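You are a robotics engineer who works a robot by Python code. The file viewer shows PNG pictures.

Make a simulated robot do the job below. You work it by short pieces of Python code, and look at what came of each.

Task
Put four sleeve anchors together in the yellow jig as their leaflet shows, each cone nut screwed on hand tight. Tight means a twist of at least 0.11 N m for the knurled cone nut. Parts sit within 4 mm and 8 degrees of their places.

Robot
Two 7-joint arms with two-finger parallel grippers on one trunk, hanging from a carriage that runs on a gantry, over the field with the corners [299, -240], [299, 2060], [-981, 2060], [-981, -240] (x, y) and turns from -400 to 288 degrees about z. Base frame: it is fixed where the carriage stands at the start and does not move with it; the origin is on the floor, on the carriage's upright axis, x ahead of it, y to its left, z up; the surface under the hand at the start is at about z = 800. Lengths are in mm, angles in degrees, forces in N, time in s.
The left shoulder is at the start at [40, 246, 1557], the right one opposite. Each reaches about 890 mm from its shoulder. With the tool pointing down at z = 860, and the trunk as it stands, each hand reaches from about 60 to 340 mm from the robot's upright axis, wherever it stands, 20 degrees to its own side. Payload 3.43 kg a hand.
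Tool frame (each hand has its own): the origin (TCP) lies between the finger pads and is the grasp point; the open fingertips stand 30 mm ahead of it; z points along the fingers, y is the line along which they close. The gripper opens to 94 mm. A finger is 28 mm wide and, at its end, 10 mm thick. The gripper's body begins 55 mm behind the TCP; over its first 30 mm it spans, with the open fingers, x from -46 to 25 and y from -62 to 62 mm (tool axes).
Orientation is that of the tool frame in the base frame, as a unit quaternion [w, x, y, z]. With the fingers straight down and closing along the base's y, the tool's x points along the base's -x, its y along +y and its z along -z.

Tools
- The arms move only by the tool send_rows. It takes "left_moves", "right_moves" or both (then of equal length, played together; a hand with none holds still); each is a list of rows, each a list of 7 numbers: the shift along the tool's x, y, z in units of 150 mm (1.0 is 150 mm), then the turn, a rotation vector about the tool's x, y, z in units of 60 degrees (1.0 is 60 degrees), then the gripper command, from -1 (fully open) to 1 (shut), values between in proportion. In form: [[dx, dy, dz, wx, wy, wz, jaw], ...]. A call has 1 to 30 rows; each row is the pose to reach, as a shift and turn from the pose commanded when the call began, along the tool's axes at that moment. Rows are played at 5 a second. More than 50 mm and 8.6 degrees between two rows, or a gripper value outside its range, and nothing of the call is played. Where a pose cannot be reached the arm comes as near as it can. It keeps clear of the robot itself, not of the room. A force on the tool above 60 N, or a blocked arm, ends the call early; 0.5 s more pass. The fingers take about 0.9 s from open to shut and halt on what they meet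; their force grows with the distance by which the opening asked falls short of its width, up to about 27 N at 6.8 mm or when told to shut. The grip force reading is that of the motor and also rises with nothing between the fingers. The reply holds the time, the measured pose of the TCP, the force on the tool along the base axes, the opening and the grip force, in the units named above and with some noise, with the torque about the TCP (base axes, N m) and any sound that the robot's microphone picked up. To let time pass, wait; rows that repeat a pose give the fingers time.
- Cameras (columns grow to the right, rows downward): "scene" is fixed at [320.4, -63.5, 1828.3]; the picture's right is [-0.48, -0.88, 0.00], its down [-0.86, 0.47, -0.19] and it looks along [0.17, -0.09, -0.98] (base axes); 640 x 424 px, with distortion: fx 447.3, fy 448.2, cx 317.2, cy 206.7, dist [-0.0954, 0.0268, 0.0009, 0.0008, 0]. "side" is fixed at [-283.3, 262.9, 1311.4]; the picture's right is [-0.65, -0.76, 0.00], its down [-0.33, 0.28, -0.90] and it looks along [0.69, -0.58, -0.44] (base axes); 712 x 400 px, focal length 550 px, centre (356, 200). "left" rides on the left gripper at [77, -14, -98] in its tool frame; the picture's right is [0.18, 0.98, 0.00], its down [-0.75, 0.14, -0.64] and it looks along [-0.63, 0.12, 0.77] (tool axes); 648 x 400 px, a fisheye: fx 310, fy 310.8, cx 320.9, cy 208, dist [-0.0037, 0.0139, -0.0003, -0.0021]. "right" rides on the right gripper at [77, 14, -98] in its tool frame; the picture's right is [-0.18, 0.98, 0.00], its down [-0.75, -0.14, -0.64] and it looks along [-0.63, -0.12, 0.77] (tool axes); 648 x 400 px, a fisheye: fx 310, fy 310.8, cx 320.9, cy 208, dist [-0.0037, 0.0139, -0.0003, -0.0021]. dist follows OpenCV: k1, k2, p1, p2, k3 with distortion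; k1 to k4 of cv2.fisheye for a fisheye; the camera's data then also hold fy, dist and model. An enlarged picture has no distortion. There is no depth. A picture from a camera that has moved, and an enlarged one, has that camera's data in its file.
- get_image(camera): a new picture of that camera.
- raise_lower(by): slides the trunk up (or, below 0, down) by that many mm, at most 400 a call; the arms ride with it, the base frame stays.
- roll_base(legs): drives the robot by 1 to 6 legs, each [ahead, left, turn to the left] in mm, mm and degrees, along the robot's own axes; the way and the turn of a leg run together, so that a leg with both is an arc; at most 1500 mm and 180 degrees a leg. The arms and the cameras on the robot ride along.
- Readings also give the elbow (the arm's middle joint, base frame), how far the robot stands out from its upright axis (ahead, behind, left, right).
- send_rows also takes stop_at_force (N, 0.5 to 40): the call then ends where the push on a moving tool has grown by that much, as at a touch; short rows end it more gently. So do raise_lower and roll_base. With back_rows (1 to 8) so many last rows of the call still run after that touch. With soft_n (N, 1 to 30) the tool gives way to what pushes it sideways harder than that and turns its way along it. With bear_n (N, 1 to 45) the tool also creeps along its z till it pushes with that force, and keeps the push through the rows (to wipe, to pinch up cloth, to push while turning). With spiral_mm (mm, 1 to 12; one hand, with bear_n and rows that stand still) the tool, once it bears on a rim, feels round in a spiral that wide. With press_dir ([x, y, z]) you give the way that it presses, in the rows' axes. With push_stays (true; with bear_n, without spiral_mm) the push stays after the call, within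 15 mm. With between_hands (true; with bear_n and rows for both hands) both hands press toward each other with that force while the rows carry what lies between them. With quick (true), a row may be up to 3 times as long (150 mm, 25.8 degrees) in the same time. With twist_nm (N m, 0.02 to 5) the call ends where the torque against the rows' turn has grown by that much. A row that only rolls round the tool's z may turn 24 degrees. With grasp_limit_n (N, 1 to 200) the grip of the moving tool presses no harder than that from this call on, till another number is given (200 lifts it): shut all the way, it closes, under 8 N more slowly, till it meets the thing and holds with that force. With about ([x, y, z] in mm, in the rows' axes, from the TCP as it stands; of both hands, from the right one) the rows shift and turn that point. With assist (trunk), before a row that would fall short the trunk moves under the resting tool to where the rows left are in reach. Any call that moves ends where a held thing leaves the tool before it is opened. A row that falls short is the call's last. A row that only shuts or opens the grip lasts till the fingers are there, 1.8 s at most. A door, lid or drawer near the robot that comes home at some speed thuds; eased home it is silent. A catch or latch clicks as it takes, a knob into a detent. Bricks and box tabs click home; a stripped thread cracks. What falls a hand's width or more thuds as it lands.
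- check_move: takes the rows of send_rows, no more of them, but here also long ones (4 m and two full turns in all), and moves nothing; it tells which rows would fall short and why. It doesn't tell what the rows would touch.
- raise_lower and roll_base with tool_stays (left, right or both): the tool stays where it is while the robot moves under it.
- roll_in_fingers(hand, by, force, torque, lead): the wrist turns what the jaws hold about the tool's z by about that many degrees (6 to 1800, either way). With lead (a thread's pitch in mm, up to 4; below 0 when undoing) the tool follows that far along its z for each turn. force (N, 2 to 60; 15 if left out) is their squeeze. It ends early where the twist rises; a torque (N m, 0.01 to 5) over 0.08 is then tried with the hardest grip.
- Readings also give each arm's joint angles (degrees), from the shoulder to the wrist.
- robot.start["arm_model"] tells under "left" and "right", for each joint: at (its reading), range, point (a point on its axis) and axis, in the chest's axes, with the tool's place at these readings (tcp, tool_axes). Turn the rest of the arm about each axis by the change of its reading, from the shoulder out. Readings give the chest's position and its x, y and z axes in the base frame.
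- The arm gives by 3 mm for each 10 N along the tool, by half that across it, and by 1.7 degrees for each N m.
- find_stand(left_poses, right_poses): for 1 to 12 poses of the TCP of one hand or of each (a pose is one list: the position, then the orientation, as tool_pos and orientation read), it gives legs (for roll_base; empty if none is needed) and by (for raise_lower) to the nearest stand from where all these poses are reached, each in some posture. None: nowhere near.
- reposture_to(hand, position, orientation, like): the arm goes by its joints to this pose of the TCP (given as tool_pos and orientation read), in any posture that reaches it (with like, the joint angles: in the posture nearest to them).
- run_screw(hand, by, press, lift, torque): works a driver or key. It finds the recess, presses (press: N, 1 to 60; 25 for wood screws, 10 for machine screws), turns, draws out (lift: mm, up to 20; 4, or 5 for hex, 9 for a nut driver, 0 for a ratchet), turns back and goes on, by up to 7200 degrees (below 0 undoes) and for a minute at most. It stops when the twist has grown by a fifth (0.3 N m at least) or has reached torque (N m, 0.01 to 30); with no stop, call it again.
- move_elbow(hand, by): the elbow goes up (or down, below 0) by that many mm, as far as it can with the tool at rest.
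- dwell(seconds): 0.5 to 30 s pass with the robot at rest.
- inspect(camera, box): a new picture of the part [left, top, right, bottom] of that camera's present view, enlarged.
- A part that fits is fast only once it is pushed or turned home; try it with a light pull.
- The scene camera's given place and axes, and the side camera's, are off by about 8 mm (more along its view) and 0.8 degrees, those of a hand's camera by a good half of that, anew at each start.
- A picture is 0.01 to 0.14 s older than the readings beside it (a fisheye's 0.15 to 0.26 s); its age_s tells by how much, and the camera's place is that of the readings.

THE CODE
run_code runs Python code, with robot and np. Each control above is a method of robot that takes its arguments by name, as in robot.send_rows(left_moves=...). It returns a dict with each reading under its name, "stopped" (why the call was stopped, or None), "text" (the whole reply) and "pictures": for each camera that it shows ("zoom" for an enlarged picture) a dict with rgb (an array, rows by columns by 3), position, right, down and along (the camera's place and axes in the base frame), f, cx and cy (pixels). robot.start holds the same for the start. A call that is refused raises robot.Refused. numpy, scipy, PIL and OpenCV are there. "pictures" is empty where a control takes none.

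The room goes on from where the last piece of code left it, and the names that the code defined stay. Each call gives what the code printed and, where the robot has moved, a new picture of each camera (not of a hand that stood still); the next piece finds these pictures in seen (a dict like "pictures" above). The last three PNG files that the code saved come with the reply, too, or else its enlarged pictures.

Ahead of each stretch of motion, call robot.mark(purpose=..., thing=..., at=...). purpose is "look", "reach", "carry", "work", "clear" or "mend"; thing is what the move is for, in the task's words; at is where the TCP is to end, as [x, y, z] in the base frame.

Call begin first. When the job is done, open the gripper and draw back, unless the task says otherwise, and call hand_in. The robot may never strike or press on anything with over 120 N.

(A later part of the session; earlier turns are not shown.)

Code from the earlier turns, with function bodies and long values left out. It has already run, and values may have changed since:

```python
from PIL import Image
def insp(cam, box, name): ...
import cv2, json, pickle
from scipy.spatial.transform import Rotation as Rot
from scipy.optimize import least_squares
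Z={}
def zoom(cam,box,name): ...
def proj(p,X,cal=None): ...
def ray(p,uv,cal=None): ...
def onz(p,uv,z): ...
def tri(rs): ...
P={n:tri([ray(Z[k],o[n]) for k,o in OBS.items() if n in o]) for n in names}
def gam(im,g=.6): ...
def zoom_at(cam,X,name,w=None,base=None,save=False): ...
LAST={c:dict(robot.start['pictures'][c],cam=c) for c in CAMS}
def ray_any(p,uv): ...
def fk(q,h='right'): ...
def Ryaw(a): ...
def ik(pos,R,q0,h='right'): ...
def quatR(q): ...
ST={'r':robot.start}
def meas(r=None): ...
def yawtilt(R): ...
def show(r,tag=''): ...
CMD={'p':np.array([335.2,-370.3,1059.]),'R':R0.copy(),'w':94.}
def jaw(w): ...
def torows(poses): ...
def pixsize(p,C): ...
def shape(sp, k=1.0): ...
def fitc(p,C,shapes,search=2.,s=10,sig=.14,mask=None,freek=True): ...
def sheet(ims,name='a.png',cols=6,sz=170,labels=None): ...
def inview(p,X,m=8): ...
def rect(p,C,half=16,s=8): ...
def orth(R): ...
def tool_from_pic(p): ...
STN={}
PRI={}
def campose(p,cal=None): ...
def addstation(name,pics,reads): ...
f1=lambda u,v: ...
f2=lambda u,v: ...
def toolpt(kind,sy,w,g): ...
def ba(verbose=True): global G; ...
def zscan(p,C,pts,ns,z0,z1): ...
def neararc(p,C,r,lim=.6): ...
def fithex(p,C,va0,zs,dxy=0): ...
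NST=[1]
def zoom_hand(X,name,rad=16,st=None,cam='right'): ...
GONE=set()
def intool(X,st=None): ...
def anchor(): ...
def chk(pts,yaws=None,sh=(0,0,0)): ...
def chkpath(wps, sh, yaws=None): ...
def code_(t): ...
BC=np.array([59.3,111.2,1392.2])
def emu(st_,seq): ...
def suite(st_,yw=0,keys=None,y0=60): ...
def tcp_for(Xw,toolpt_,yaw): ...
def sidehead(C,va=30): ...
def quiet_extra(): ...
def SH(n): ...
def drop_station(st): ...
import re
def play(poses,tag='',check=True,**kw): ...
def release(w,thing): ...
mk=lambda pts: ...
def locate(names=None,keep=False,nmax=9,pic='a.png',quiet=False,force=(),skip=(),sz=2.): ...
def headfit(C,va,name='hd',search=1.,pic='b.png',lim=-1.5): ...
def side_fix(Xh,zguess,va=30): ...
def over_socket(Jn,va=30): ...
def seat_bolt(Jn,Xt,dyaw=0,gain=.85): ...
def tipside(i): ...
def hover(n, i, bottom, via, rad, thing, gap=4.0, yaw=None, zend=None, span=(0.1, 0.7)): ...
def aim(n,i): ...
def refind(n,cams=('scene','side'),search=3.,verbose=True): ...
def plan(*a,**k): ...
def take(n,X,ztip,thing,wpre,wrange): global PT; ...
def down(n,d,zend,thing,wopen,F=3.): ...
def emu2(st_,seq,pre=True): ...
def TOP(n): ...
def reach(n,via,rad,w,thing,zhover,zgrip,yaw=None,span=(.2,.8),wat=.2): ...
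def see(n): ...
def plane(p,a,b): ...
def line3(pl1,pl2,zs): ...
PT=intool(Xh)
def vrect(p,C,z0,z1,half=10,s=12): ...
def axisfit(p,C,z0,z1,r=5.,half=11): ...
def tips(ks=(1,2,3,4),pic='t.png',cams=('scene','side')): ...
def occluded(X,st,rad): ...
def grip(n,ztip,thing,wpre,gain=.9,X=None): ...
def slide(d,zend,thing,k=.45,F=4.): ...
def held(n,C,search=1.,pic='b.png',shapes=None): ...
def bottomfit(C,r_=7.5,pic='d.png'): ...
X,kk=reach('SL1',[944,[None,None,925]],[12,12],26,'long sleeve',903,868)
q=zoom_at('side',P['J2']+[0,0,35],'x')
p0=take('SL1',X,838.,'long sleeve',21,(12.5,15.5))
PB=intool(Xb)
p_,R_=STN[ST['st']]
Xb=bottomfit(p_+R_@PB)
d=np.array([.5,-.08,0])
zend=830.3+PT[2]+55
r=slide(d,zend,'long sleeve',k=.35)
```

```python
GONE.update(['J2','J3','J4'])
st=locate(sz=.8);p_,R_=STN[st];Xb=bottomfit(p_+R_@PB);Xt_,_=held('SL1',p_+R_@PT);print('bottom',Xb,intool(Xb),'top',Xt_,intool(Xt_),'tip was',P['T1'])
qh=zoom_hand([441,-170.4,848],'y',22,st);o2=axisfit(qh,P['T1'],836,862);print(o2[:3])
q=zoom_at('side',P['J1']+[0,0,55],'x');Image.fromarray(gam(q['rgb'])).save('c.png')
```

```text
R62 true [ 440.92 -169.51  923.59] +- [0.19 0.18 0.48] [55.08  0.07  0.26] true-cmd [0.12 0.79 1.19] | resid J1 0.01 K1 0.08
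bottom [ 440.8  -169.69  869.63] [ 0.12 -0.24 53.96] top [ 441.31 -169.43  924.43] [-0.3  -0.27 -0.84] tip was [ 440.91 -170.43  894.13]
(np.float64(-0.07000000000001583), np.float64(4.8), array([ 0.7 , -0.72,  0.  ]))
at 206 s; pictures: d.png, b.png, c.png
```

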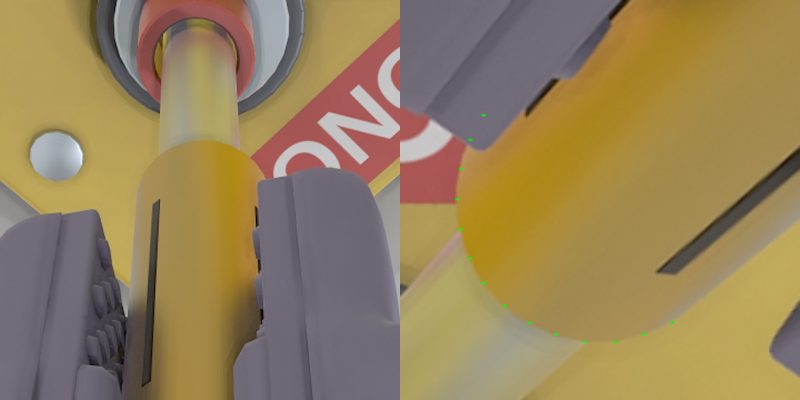

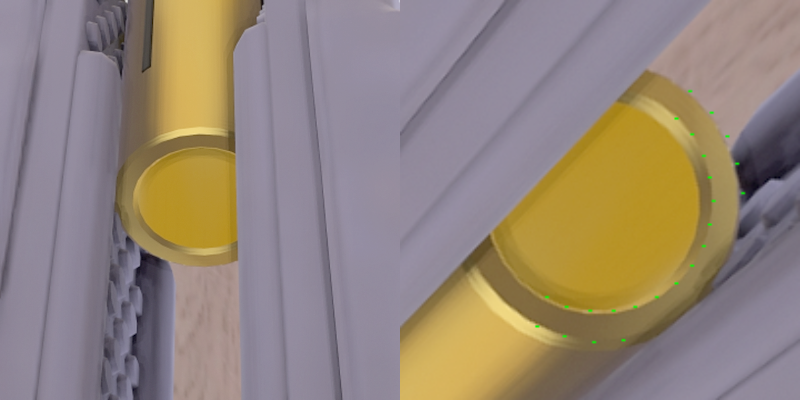

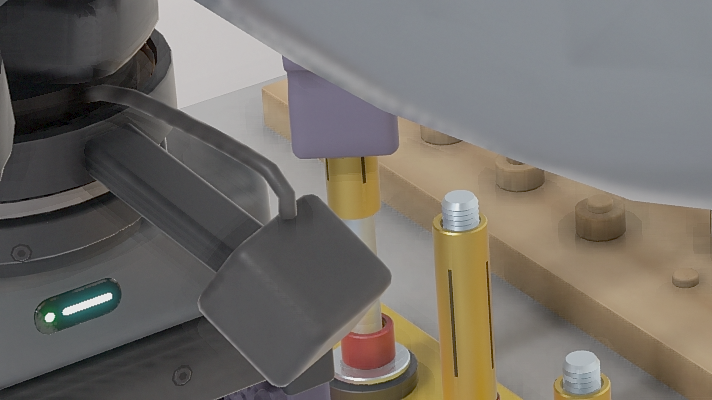

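```python
anchor()
r=slide(np.array([-.15,-.7,0]),zend+.2,'long sleeve',k=0,F=5);assert meas()[0][2]<zend+3
r=release(26,'long sleeve');print([l for l in r['text'].split('\n') if 'allow' in l or 'chest pos' in l or 'left_tool' in l or 'right_joint' in l])
def sweep(x,z,sh):
    out=[]
    for ys in ([80,110,130,150,165],[30,0,-30,-60,-90,-120,-150,-175]):
        ps=[(CMD['p']+[0,0,55]-np.array([0,0,sh[2]]),CMD['R'],9.),(np.array([x,-170,z])-sh,Ryaw(55),9.)]+[(np.array([x,-170,z])-sh,Ryaw(y),9.) for y in ys]
        t=robot.check_move(right_moves=torows(ps))['text']
        m=re.search(r'short: row (\d+)',t);out.append('all' if not m else 'fails at %s (%s)'%(([55,55]+ys)[int(m.group(1))-1],t.split('(')[1][7:40]))
    return out
for sh in [(0,0,0),(0,0,50),(0,50,50)]:
    for x,z in [(441,928),(387,928),(333,902),(279,902)]: print(sh,x,sweep(x,z,np.array(sh)))
```

```text
t 208.1 pos [ 440.2 -169.9  885.2] yaw,tx,ty [55.03  0.1   0.31] F [-0.3, 0.0, -0.7] T [0.0, 0.02, -0.02] open 13.6 27.3 stop None
 t 209.2 pos [ 440.  -172.   884.7] yaw,tx,ty [55.03  0.1   0.31] F [0.4, -0.4, -0.7] T [0.01, 0.0, 0.01] open 25.7 0.0 stop None
['left_tool_pos: [283.0, 1.2, 890.5]', 'right_joint angles: [19.9, -0.6, -4.6, 73.4, 16.9, -93.7, -67.4]', "right joints allow a turn about the tool's z of: [230.0, -220.0]", 'chest position: [-105.0, 63.5, 1392.5]']
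(0, 0, 0) 441 ['all', 'all']
(0, 0, 0) 387 ['all', "fails at 0 (the arm would meet the robot's bo)"]
(0, 0, 0) 333 ['all', "fails at 0 (the arm would meet the robot's bo)"]
(0, 0, 0) 279 ['all', "fails at 0 (the arm would meet the robot's bo)"]
(0, 0, 50) 441 ['all', 'all']
(0, 0, 50) 387 ['all', 'all']
(0, 0, 50) 333 ['all', 'all']
(0, 0, 50) 279 ['all', 'all']
(0, 50, 50) 441 ['all', 'all']
(0, 50, 50) 387 ['all', 'all']
(0, 50, 50) 333 ['all', 'all']
(0, 50, 50) 279 ['all', 'all']
at 209 s; pictures: scene, right, side
```

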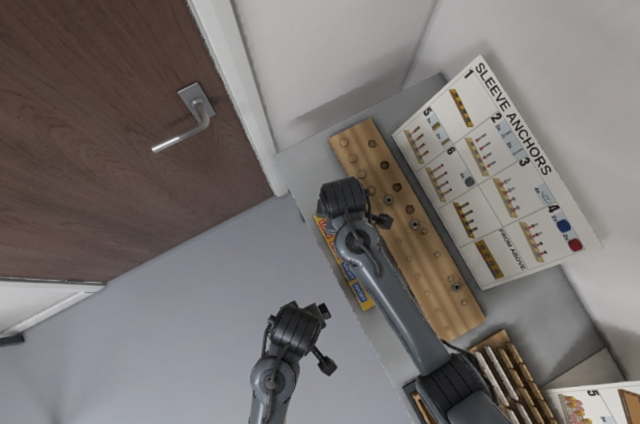

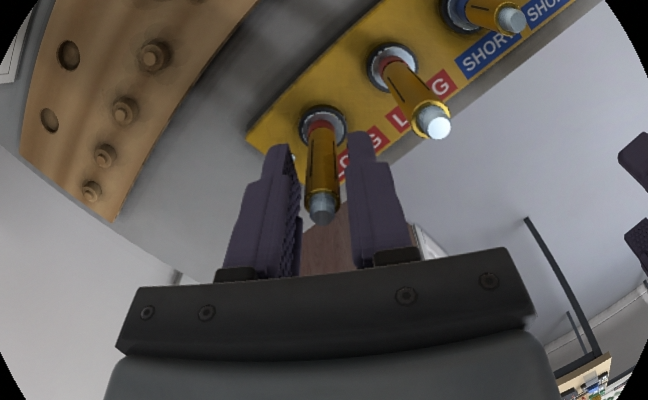

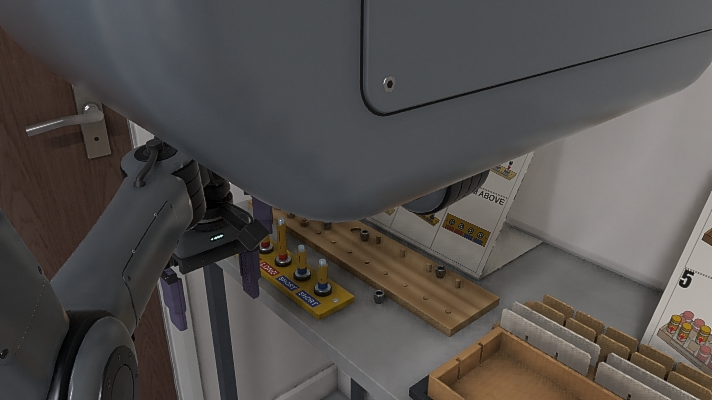

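```python
refind('N1',cams=('scene',))
B=P['N1']
robot.mark(purpose='reach',thing='cone nut',at=[B[0],B[1],849])
r=show(robot.raise_lower(by=57));CMD['p']=CMD['p']+[0,0,57];print([l for l in r['text'].split('\n') if 'chest pos' in l or 'left_tool' in l])
BC=BC*0+np.array([-104.2,63.4,1392.4+57])
YW=80
X,kk=reach('N1',[None,[None,None,915]],[35],27,'cone nut',863,849,span=(.1,.7))
tips()
```

```text
refind N1 [array([ 0.03, -0.07])]
 t 210.5 pos [ 439.9 -171.   941.1] yaw,tx,ty [55.03  0.15  0.21] F [0.7, -0.8, -0.1] T [-0.02, 0.03, -0.04] open 25.7 0.1 stop None
['left_tool_pos: [282.7, 2.6, 947.5]', 'chest position: [-103.3, 63.0, 1448.5]']
 t 213.3 pos [ 430.8 -300.   862.7] yaw,tx,ty [79.77 -0.07  0.09] F [-0.5, -0.3, -0.4] T [-0.01, -0.03, 0.01] open 26.7 0.0 stop None
R63 true [ 431.16 -300.01  863.49] +- [0.12 0.15 0.27] [79.92 -0.08  0.1 ] true-cmd [ 0.09 -1.07  0.49] | resid N2 0.07 p2 0.09 p3 0.05 N4 0.11 p4 0.16 K2 0.32
N1 seen [ 431.21 -298.66  828.74] k 0.991 vs map [0.14 0.28] in tool [-1.4   0.13 34.75]
T1 [ 439.73 -169.74  894.77] gap 0.18 change [-1.17  0.68] REJECTED
T2 [ 386.26 -169.77  894.59] gap 0.56 change [-0.6   0.71] REJECTED
T3 [ 332.51 -169.75  868.52] gap 0.58 change [-0.44  0.59] REJECTED
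T4 [ 278.92 -170.06  868.27] gap 0.35 change [-0.05  0.23] REJECTED
at 213 s; pictures: scene, right, left, side, a.png, b.png, t.png
```

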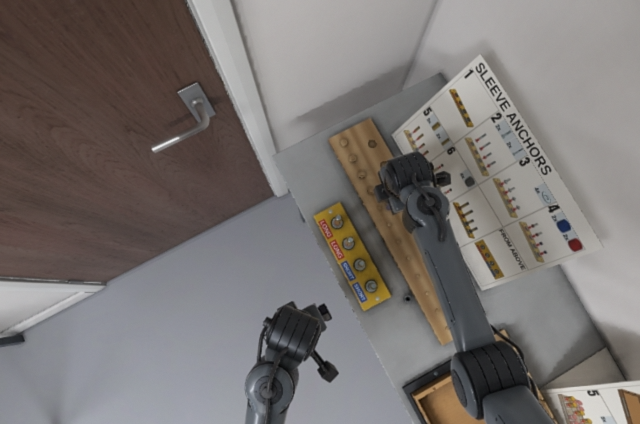

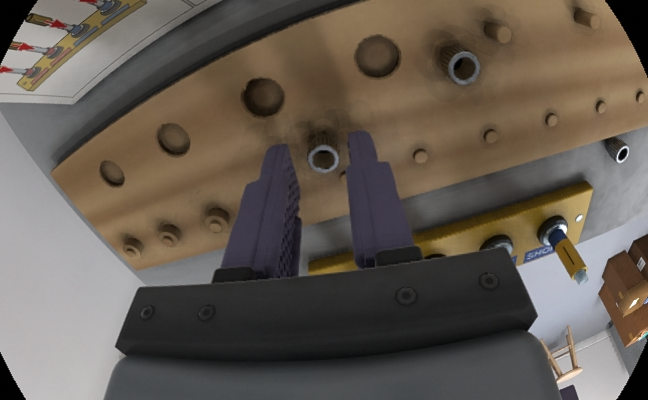

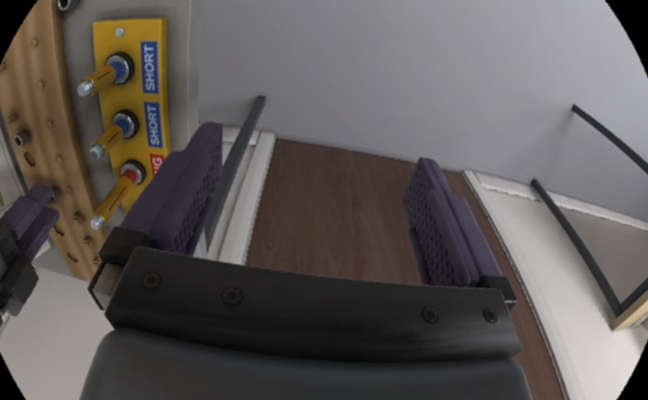

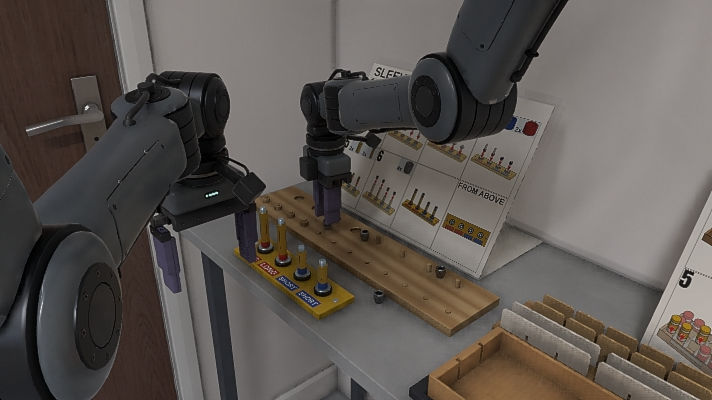

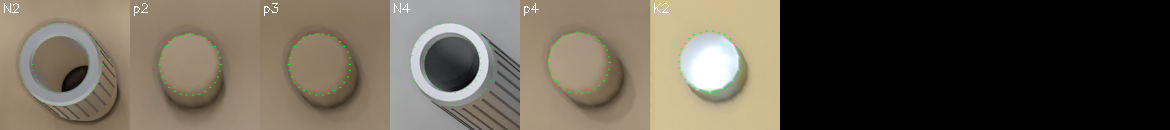

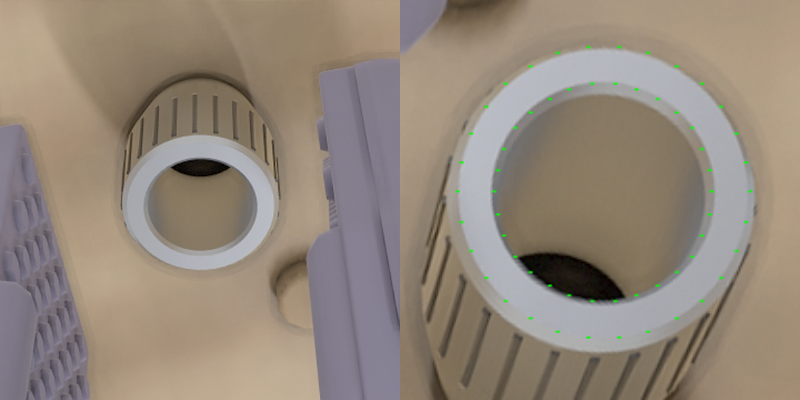

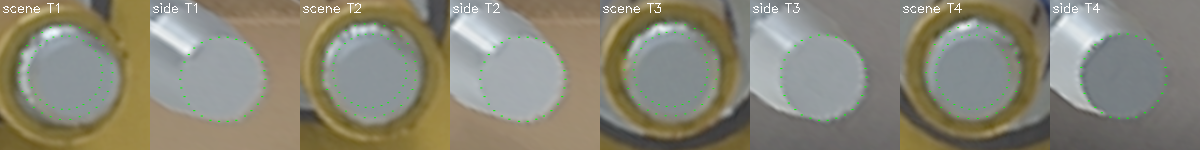

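```python
TZ={1:894.13,2:894.13,3:868.14,4:868.16}
for i in (1,2,3,4):
    Xs=tipside(i);print(i,Xs,Xs-P['T%d'%i])
ims=[]
for i in (1,2,3,4):
    T=P['T%d'%i];q=zoom_at('side',T-[0,0,10],'x');C=T-[0,0,9.3]
    print(i,'sleeve top',zscan(q,C,*neararc(q,C,7.5,.3),C[2]-3,C[2]+3)[:2])
    ims.append(gam(vrect(q,T,T[2]-25,T[2]+8,half=12)[0]))
q=zoom_at('side',P['N4'],'x');ims.append(gam(vrect(q,P['N4'],790,823,half=12)[0]))
Image.fromarray(np.hstack(ims)).save('c.png')
```

```text
1 [ 440.84 -170.47  894.13] [-0.06 -0.05 -0.  ]
2 [ 386.88 -170.5   894.13] [ 0.02 -0.01  0.01]
3 [ 332.94 -170.41  868.14] [-0.01 -0.06  0.  ]
4 [ 278.97 -170.32  868.16] [ 0.   -0.03  0.  ]
1 sleeve top [(np.float64(886.7), np.float64(0.282)), (np.float64(886.1), np.float64(0.266))]
2 sleeve top [(np.float64(887.0), np.float64(0.304)), (np.float64(886.3), np.float64(0.259))]
3 sleeve top [(np.float64(860.9), np.float64(0.263)), (np.float64(860.1), np.float64(0.243))]
4 sleeve top [(np.float64(861.0), np.float64(0.327)), (np.float64(861.5), np.float64(0.268))]
at 213 s; pictures: c.png
```

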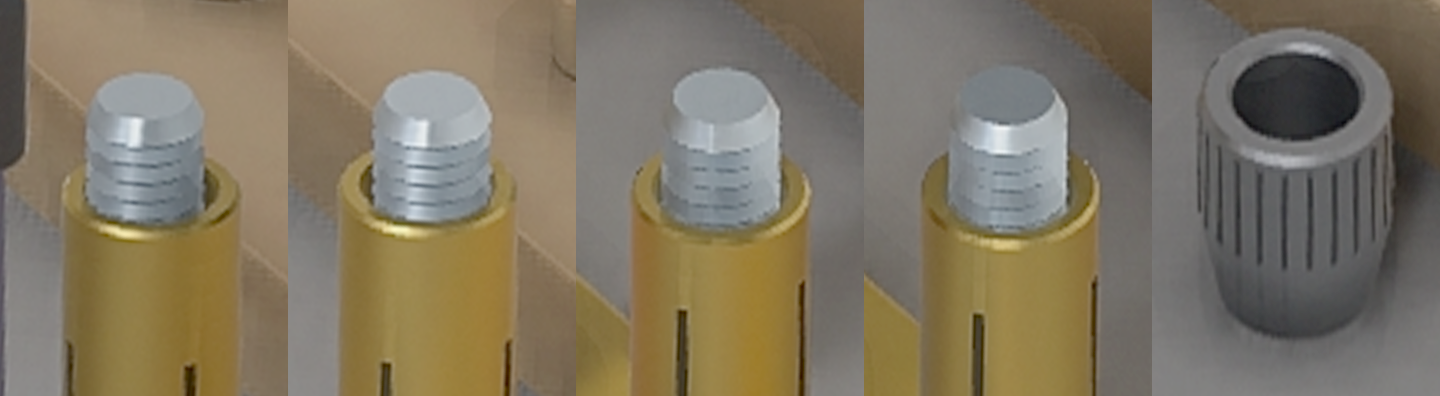

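```python
for i in (1,2,3,4): P['T%d'%i]=tipside(i)
def TOP(n): return {'R':[7.42,5.68],'B':[7.42,5.68],'S':[7.2,5.68],'N':[7.68,5.75],'W':[11.8,5.6]}[n[0]]
_SH2=SH
def SH(n): return [3.95] if n[0]=='T' else _SH2(n)
import inspect as _i
def locate(names=None,keep=False,nmax=9,pic='a.png',quiet=False,force=(),skip=(),sz=2.):
    NST[0]+=1;st='R%d'%NST[0]
    g=robot.get_image(camera='right')['pictures']['right'];LAST['right']=dict(g,cam='right')
    addstation(st,[LAST['right']],[meas()])
    cand=[]
    for n in (names or P):
        if n in GONE or n in skip or n[:2] in('BL','BS'): continue
        if n[0]=='T' and np.linalg.norm((P[n]-STN[st][0])[:2])<20 and n not in force: continue
        u,v=proj(LAST['right'],P[n]);r_=SH(n)[0]
        if n not in force and (not inview(LAST['right'],P[n],r_*.5) or np.hypot(u-321,v-208)>310 or occluded(P[n],st,r_)): continue
        cand.append((np.linalg.norm(P[n]-STN[st][0])*(1.6 if n[0] in 'Kp' else 1),n))
    ns=[n for _,n in sorted(cand)[:nmax]];ims=[];ob={}
    for n in ns:
        k=st+n;q=zoom_hand(P[n],k,SH(n)[0]+7,st);big=n[0] in 'JW'
        X,kk,vis=fitc(q,P[n],SH(n),search=2.5 if n[0]!='T' else 1.75,freek=big,s=8 if n[0]!='T' else 12)
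        ob[n]=(k,proj(q,X),kk/(campose(q)[0][2]-P[n][2]) if big else None);ims.append(vis)
    p0,Rr0,m=PRI[st]
    def res(d):
        STN[st]=(p0+d[:3],Rot.from_rotvec(d[3:]*.01).as_matrix()@Rr0)
        r=[d*np.sqrt(m)/np.array([.8,.8,sz,.12,.12,.12])]
        for n,(k,uv,kk) in ob.items():
            r.append((onz(Z[k],uv,P[n][2])-P[n])[:2]/(.2 if n[0] in 'KpT' else .12))
            if kk: r.append([(kk*(campose(Z[k])[0][2]-P[n][2])-.998)/.004])
        return np.concatenate(r)
    s=least_squares(res,np.zeros(6),loss='soft_l1',f_scale=1);s=least_squares(res,s.x,loss='cauchy',f_scale=2);res(s.x)
    e={n:(onz(Z[k],uv,P[n][2])-P[n])[:2] for n,(k,uv,kk) in ob.items()}
    sdv=np.sqrt(np.diag(np.linalg.inv(s.jac.T@s.jac)))[:3]
    if not quiet: print(st,'true',STN[st][0],'+-',sdv,np.round(yawtilt(STN[st][1]),2),'true-cmd',STN[st][0]-CMD['p'],'| resid',' '.join('%s %.2f'%(n,np.linalg.norm(v)) for n,v in e.items()))
    PRI.pop(st)
    if pic and ims: sheet(ims,pic,cols=9,sz=130,labels=ns)
    ST['st']=st
    return st
GONE.update(['J2','J3','J4']);GONE.discard('J1')
p_,R_=STN[ST['st']]
X=X-R_@np.array([0,-.25,0])
p0=take('N1',X,819.7,'cone nut',21,(13.5,16.5))
d=hover('N1',1,PT[2]+15,[[p0[0],p0[1],905],[438,-212,947],[None,None,947]],[25,20,8],'cone nut',zend=928,yaw=110,gap=3.5)
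```

```text
t 215.1 pos [ 429.7 -298.3  850.1] yaw,tx,ty [79.77 -0.16  0.01] F [0.6, 0.3, -0.2] T [0.0, 0.01, 0.0] open 14.7 27.0 stop None
R64 true [ 430.37 -298.48  849.93] +- [0.12 0.16 0.21] [79.93 -0.12  0.03] true-cmd [-0.52 -0.8   0.72] | resid N2 0.10 p2 0.18 p3 0.03 T4 0.39 p4 0.25 K2 0.44
held [ 430.95 -298.35  828.74] 0.9890340657111538 [-0.27 -0.55 21.18]
 t 218.2 pos [ 439.3 -170.9  933.7] yaw,tx,ty [109.79  -0.03   0.16] F [-0.2, -0.1, -0.1] T [0.01, 0.02, -0.03] open 14.7 27.3 stop None
R65 true [ 440.47 -171.14  934.04] +- [0.12 0.14 0.17] [109.82  -0.05   0.18] true-cmd [ 0.08 -0.21  0.23] | resid T2 0.09 J1 0.06 T3 0.07 T4 0.10 K1 0.13 N4 0.07 p4 0.11 K2 0.12
held top [ 440.63 -170.76  912.85] k 1.000 in tool [-0.3  -0.34 21.18] was [-0.27 -0.55 21.18] to tip [  0.19   0.28 -18.72]
at 218 s; pictures: scene, right, side, a.png, b.png, c.png
```

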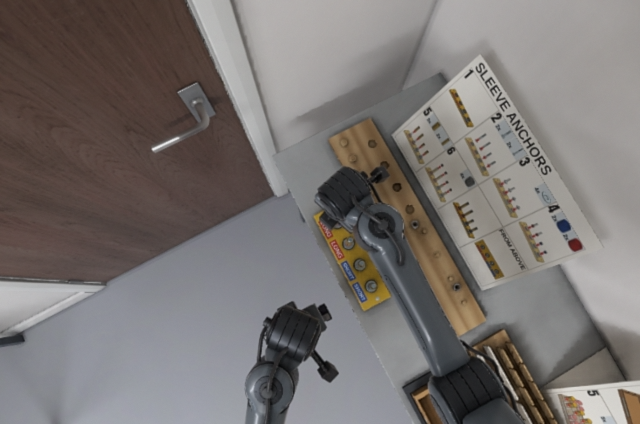

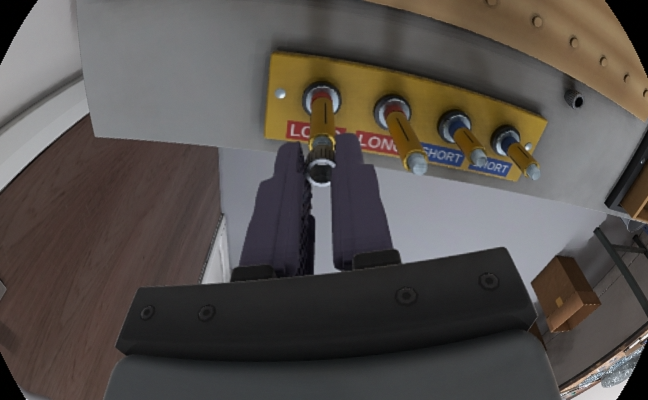

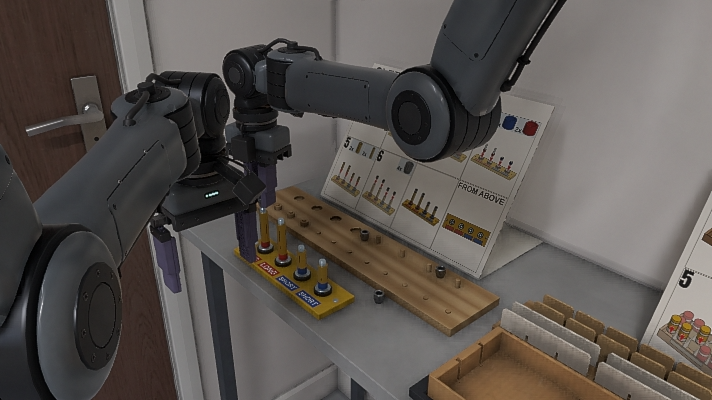

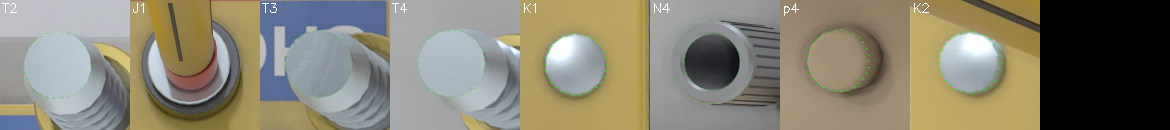

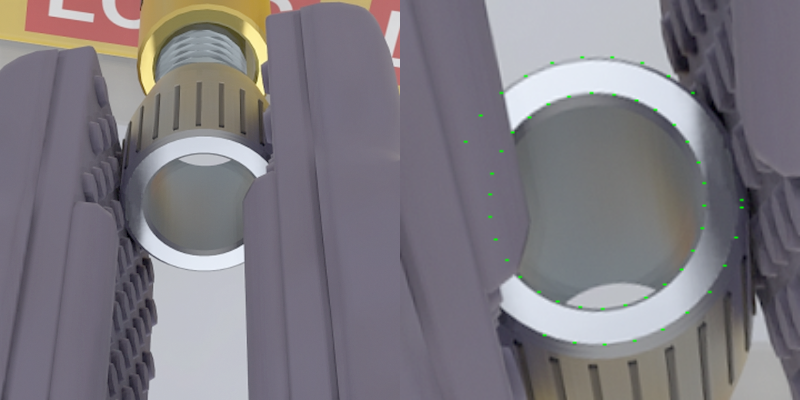

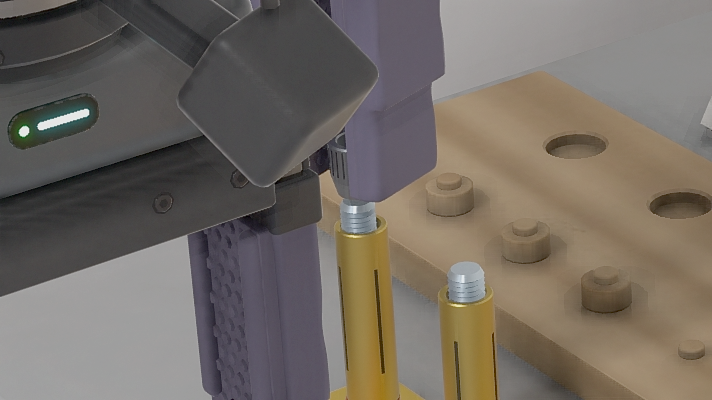

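```python
def setnut(d,depth=9.,F=3.,k=.35):
    e=STN[ST['st']][0]-CMD['p'];p0=CMD['p']+[d[0]+k*e[0],d[1]+k*e[1],0]
    robot.mark(purpose='carry',thing='cone nut',at=list(p0-[0,0,5]))
    r=play([(p0-[0,0,z],CMD['R'],0.) for z in np.arange(1.2,depth,1.2)],stop_at_force=F)
    return r
def nutlook(n,i):
    st=locate(sz=.8,pic=None);p,R=STN[st];X,kk=held(n,p+R@PT)
    print('nut top',X,'k %.3f'%kk,'in tool',intool(X),'bottom below tip %.2f'%(P['T%d'%i][2]-(X[2]-15)),'off axis',X[:2]-P['T%d'%i][:2])
    q=zoom_at('side',P['T%d'%i],'x');Image.fromarray(gam(q['rgb'])).save('c.png')
    return X
r=setnut(d);X=nutlook('N1',1)
```

```text
t 219.9 pos [ 440.7 -171.5  927.4] yaw,tx,ty [109.79  -0.03   0.16] F [-0.7, -0.2, -0.3] T [0.0, 0.04, -0.02] open 14.7 26.9 stop stopped in row 6 (right hand): the force on the tool changed by as much as was asked; the commanded pose now lies on the row's line, as far along as the tool got
   !! ["stopped in row 6 (right hand): the force on the tool changed by as much as was asked; the commanded pose now lies on the row's line, as far along as the tool got"]
R66 true [ 441.35 -170.72  928.72] +- [0.12 0.13 0.17] [109.83  -0.06   0.18] true-cmd [0.65 0.78 1.32] | resid T2 0.07 J1 0.06 T3 0.10 T4 0.10 K1 0.14 N4 0.09 p4 0.14 K2 0.11
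nut top [ 441.5  -170.39  907.54] k 1.006 in tool [-0.26 -0.32 21.18] bottom below tip 1.59 off axis [0.68 0.09]
at 220 s; pictures: scene, right, side, b.png, c.png
```

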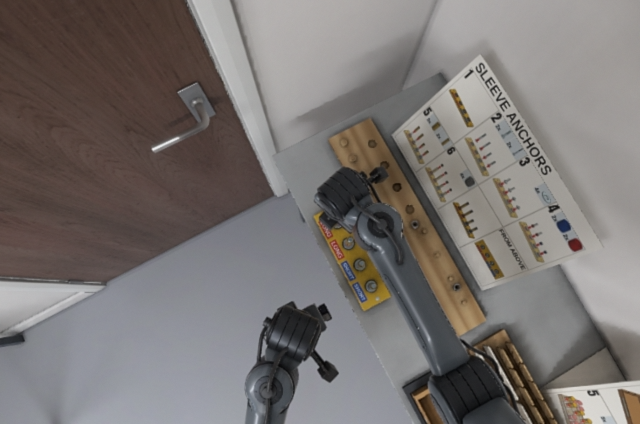

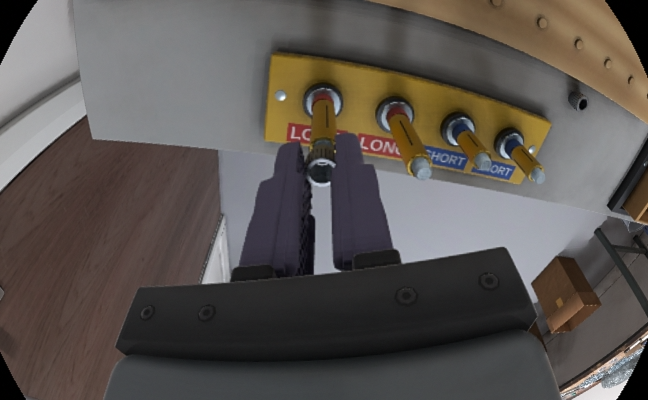

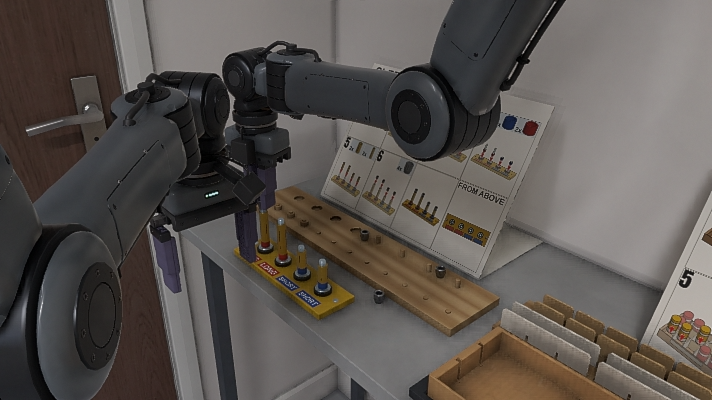

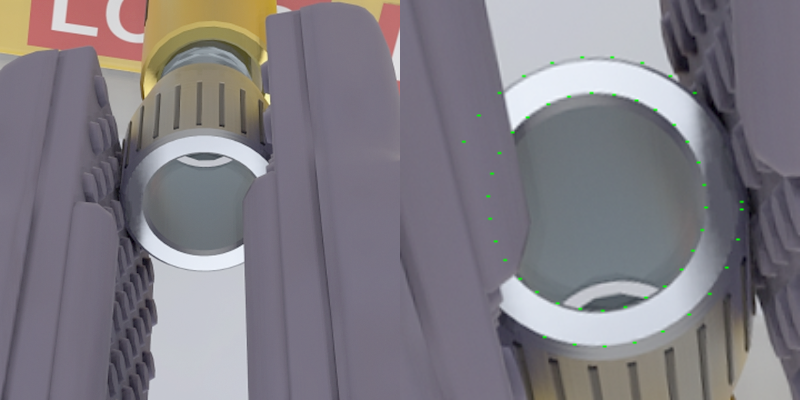

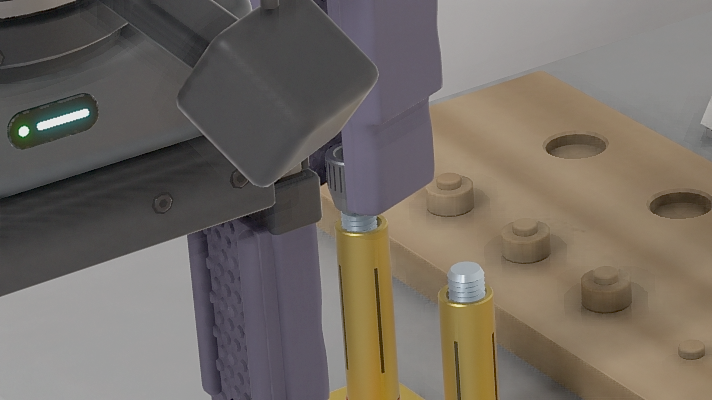

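```python
def stroke(dxy,deg,push=.9,lead=1.5,step=20.,**kw):
    p0=CMD['p'].copy();R0_=CMD['R'].copy();n=int(np.ceil(deg/step));rows=[]
    a=np.concatenate([[0,step*.4],np.linspace(step*.4,deg-step*.4,n+1)[1:],[deg]])
    sh=R0_.T@np.array([dxy[0],dxy[1],0])
    for x in a: rows.append([sh[0]/150,sh[1]/150,(push+lead*x/360)/150,0,0,x/60,1.])
    t=robot.check_move(right_moves=rows)['text'];assert 'short' not in t,t
    r=robot.send_rows(right_moves=rows,**kw);show(r)
    print([l for l in r['text'].split('\n') if not l.startswith(('time','left_','right_','trunk travel','robot x','stands out','chest'))],r['right_joint angles'])
    if r['stopped']: CMD['p'],CMD['R']=meas(r)[0],Ryaw(yawtilt(meas(r)[1])[0])
    else: CMD['p']=p0+[dxy[0],dxy[1],-(push+lead*deg/360)];CMD['R']=R0_@Rot.from_euler('z',deg,degrees=True).as_matrix()
    return r
anchor()
robot.mark(purpose='work',thing='cone nut',at=[440.8,-170.5,921])
r=stroke([-.55,.05],240,twist_nm=.1)
X=nutlook('N1',1)
```

```text
t 223.2 pos [ 440.  -171.2  926.6] yaw,tx,ty [-130.35    0.26    0.25] F [-0.8, 1.4, 4.2] T [0.07, 0.06, 0.02] open 14.7 26.9 stop None
["right joints allow a turn about the tool's z of: [80.0, -360.0]"] [29.3, -8.9, -0.2, 57.5, 69.4, -82.1, 65.8]
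R67 true [ 441.28 -171.04  927.29] +- [0.16 0.19 0.26] [-130.37    0.24    0.14] true-cmd [ 0.48 -0.37  0.47] | resid J1 0.17 T3 0.43 T4 1.59 K1 2.57 p1 1.17 K2 3.32
nut top [ 440.77 -170.97  906.12] k 0.999 in tool [-0.3  -0.34 21.18] bottom below tip 3.01 off axis [-0.04 -0.49]
at 223 s; pictures: scene, right, side, b.png, c.png
```

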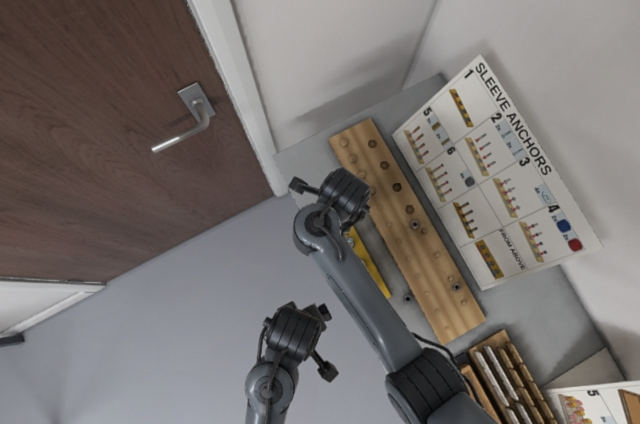

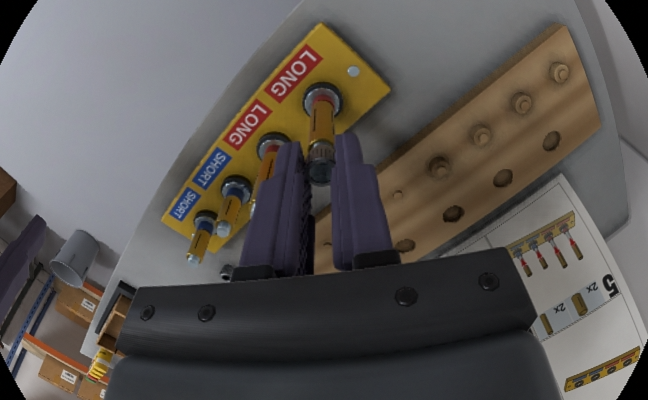

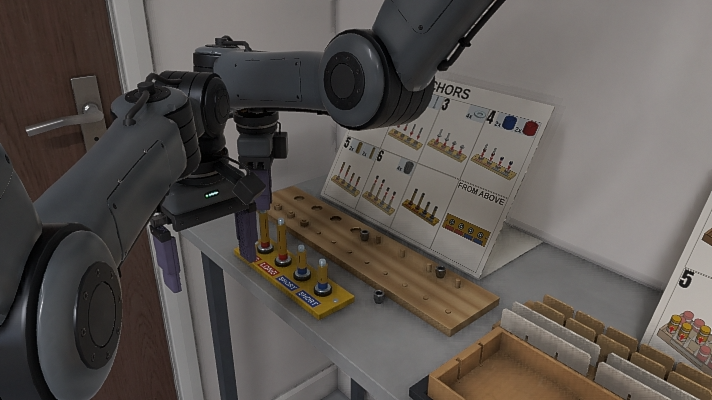

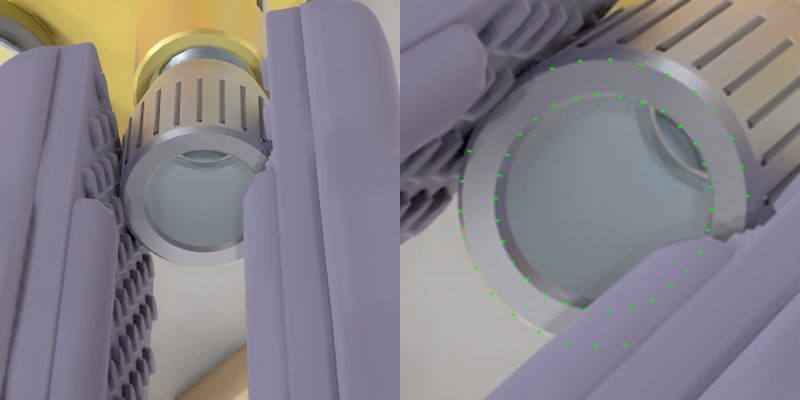

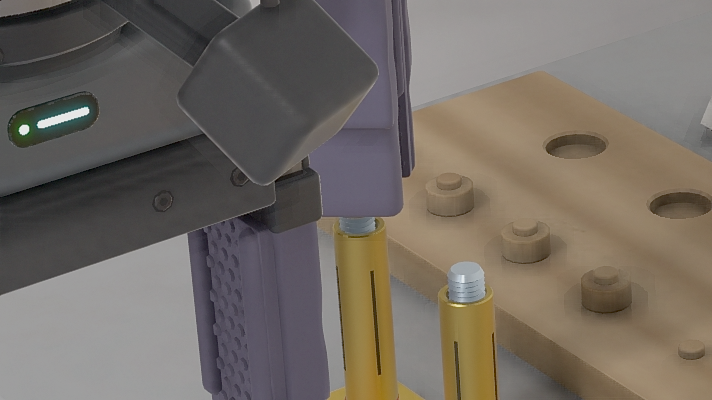

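```python
def roll(by,torque=.17,force=15):
    r=robot.roll_in_fingers(hand='right',by=by,force=force,torque=torque,lead=1.5);show(r)
    print([l for l in r['text'].split('\n') if not l.startswith(('time','left_','right_','trunk travel','robot x','stands out','chest'))],r['right_joint angles'])
    CMD['p'],CMD['R'],CMD['w']=meas(r)[0],Ryaw(yawtilt(meas(r)[1])[0]),r['right_opening']
    return r
r=roll(720)
```

```text
t 261.2 pos [ 439.6 -171.5  924.9] yaw,tx,ty [169.33   0.92   0.03] F [0.1, 0.5, -0.1] T [0.01, 0.0, -0.01] open 24.8 0.1 stop the arm was blocked (arm near the robot's body); the commanded pose is now the measured one
['stops so far: 1', "stopped: the arm was blocked (arm near the robot's body); the commanded pose is now the measured one", 'fingers rolled: 600.0', 'strokes: 5'] [40.8, -21.3, 34.3, 52.5, 78.2, -53.5, 98.6]
at 261 s; pictures: scene, right, side
```

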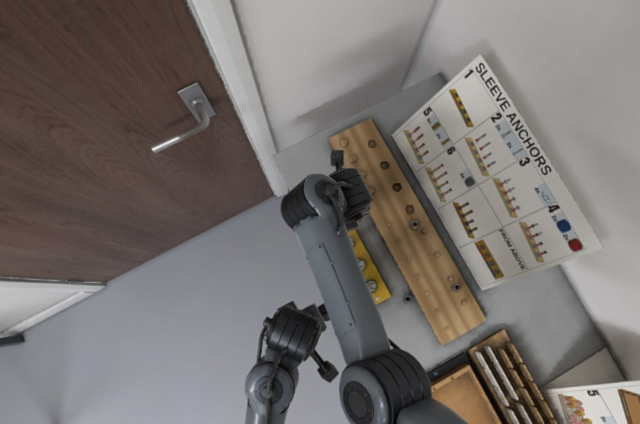

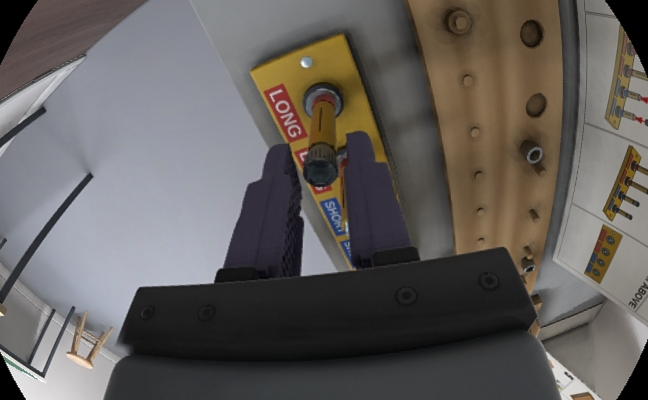

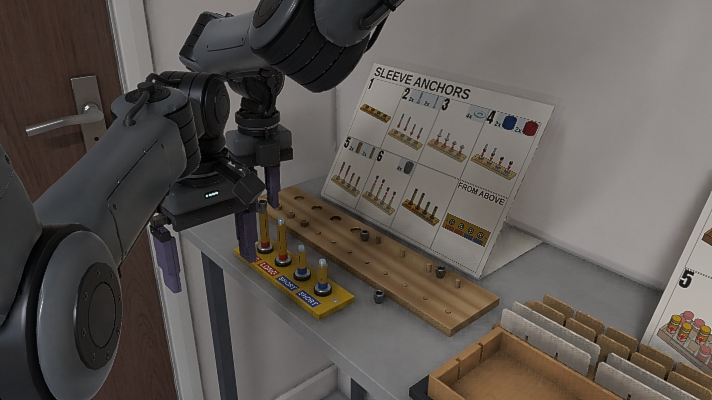

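```python
def nuttop(i,zguess,pic='c.png'):
    T=P['T%d'%i];st=locate(sz=.8,pic='a.png');C=np.array([T[0],T[1],zguess])
    q=zoom_hand(C,'nt',18,st);X,kk,vis=fitc(q,C,TOP('N1'),search=2.5,sig=.1)
    c,dd=ray(q,proj(q,X));t=((T[:2]-c[:2])@dd[:2])/(dd[:2]@dd[:2]);Xa=c+t*dd
    print('nut top (hand cam, on axis)',Xa,'k',round(kk,3),'in tool',intool(Xa))
    qs=zoom_at('side',T,'x');Image.fromarray(np.hstack([gam(qs['rgb']),gam(cv2.resize(q['rgb'],(400,400)))])).save(pic)
    Image.fromarray(np.hstack([gam(vrect(qs,T,T[2]-20,T[2]+18,half=14)[0]),cv2.resize(vis,(456,456))])).save('b.png')
    return Xa
Xa=nuttop(1,903.7);print(ST['r']['right_elbow'],ST['r']['chest position'])
```

```text
R68 true [ 440.33 -171.54  924.9 ] +- [0.14 0.13 0.19] [169.38   0.93   0.02] true-cmd [ 0.73 -0.04 -0.  ] | resid J1 0.09 K1 0.14 N2 0.03 p1 0.17 p2 0.12 p3 0.04 p4 0.11
nut top (hand cam, on axis) [ 440.98 -170.1   905.17] k 1.0 in tool [ 0.44 -1.22 19.75]
[167.4, -77.6, 1222.8] [-103.1, 63.0, 1448.7]
at 261 s; pictures: a.png, c.png, b.png
```

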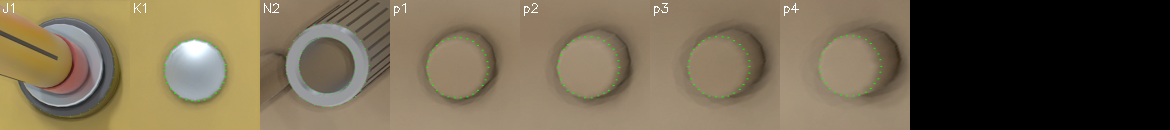

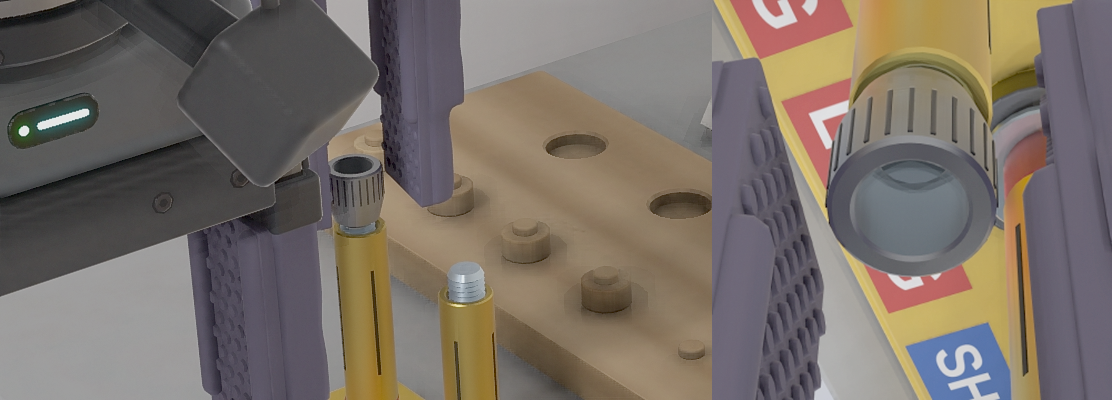

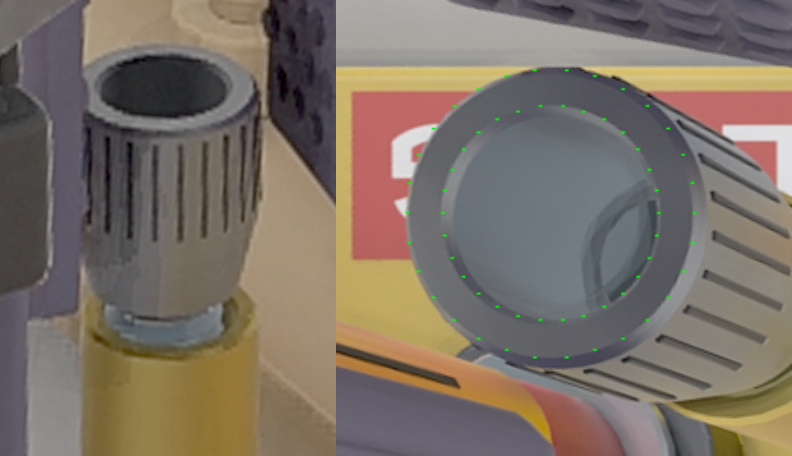

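```python
def unwind(yaw_to,deg,pos,step=21.):
    # open fingers round the nut: roll back by deg, ending upright at pos
    st=ST['st'];CMD['p'],CMD['R']=STN[st][0].copy(),STN[st][1].copy()
    n=int(np.ceil(deg/step))+1;a=np.concatenate([[step*.45],np.linspace(step*.45,deg-step*.45,n)[1:],[deg]])
    Rfix=Ryaw(yaw_to)@Rot.from_euler('z',deg,degrees=True).as_matrix()   # upright version of the present pose
    rows=[];sh=CMD['R'].T@(np.array(pos)-CMD['p'])/150
    return st,a,Rfix,sh
st,a,Rfix,sh=unwind(50,240.6,[P['T1'][0],P['T1'][1],904.9+21])
print(yawtilt(Rfix),sh*150)
dR=Rot.from_matrix(CMD['R'].T@Rfix);print(np.degrees(dR.as_rotvec()))
rows=[list(sh)+list(np.degrees((dR*Rot.from_euler('z',-x,degrees=True)).as_rotvec())/60)+[jaw(25)] for x in a]
print(np.round(rows,3))
```

```text
(np.float64(169.40000000000003), np.float64(-0.0), np.float64(0.0)) [ 0.28 -1.14 -0.98]
[-0.91  0.19 -0.02]
[[ 0.   -0.01 -0.01 -0.01  0.   -0.16  0.47]
 [ 0.   -0.01 -0.01 -0.02 -0.   -0.47  0.47]
 [ 0.   -0.01 -0.01 -0.02 -0.   -0.77  0.47]
 [ 0.   -0.01 -0.01 -0.01 -0.01 -1.08  0.47]
 [ 0.   -0.01 -0.01 -0.01 -0.01 -1.39  0.47]
 [ 0.   -0.01 -0.01 -0.01 -0.01 -1.7   0.47]
 [ 0.   -0.01 -0.01 -0.01 -0.01 -2.    0.47]
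 [ 0.   -0.01 -0.01 -0.01 -0.02 -2.31  0.47]
 [ 0.   -0.01 -0.01 -0.01 -0.02 -2.62  0.47]
 [ 0.   -0.01 -0.01 -0.01 -0.02 -2.93  0.47]
 [ 0.   -0.01 -0.01  0.    0.02  2.76  0.47]
 [ 0.   -0.01 -0.01 -0.    0.02  2.46  0.47]
 [ 0.   -0.01 -0.01 -0.01  0.02  2.15  0.47]
 [ 0.   -0.01 -0.01 -0.01  0.02  1.99  0.47]]
at 261 s; pictures: none, as the robot has not moved
```

```python
def windrows(dR,sh,deg,w,step=20.):
    n=int(np.ceil((deg-16)/step));a=np.concatenate([np.linspace(8,deg-8,n+1),[deg]]);rows=[]
    for x in a:
        v=np.degrees((dR*Rot.from_euler('z',-x,degrees=True)).as_rotvec())
        if v[2]>0: v=v*(1-360/np.linalg.norm(v))
        rows.append([float(t) for t in list(sh)+list(v/60)+[jaw(w)]])
    return rows
rows=windrows(dR,sh,240.6,24.8)
print(robot.check_move(right_moves=rows)['text'])
robot.mark(purpose='work',thing='cone nut',at=[440.8,-170.5,922])
r=robot.send_rows(right_moves=rows);show(r);print([l for l in r['text'].split('\n') if not l.startswith(('time','left_','right_','trunk travel','robot x','stands out','chest'))],r['right_joint angles'],r['right_elbow'])
CMD['p'],CMD['R']=np.array([P['T1'][0],P['T1'][1],925.9]),Ryaw(50)
Xa=nuttop(1,904.9)
```

```text
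every row is in reach
 t 264.5 pos [ 438.7 -170.8  926.3] yaw,tx,ty [50.41  0.21  0.1 ] F [0.2, 0.5, 0.1] T [0.0, 0.02, -0.01] open 24.8 0.0 stop None
["right joints allow a turn about the tool's z of: [270.0, -270.0]", 'stops so far: 1'] [20.2, 0.3, 2.0, 70.5, -19.5, -90.8, -32.8] [82.6, -187.7, 1143.6]
R69 true [ 439.91 -170.75  926.33] +- [0.16 0.18 0.39] [50.37  0.2   0.08] true-cmd [-0.9  -0.27  0.43] | resid T2 1.17 J1 0.00 K1 0.69
nut top (hand cam, on axis) [ 440.64 -170.27  905.89] k 0.993 in tool [-0.8  -0.32 20.44]
at 264 s; pictures: scene, right, side, a.png, c.png, b.png
```

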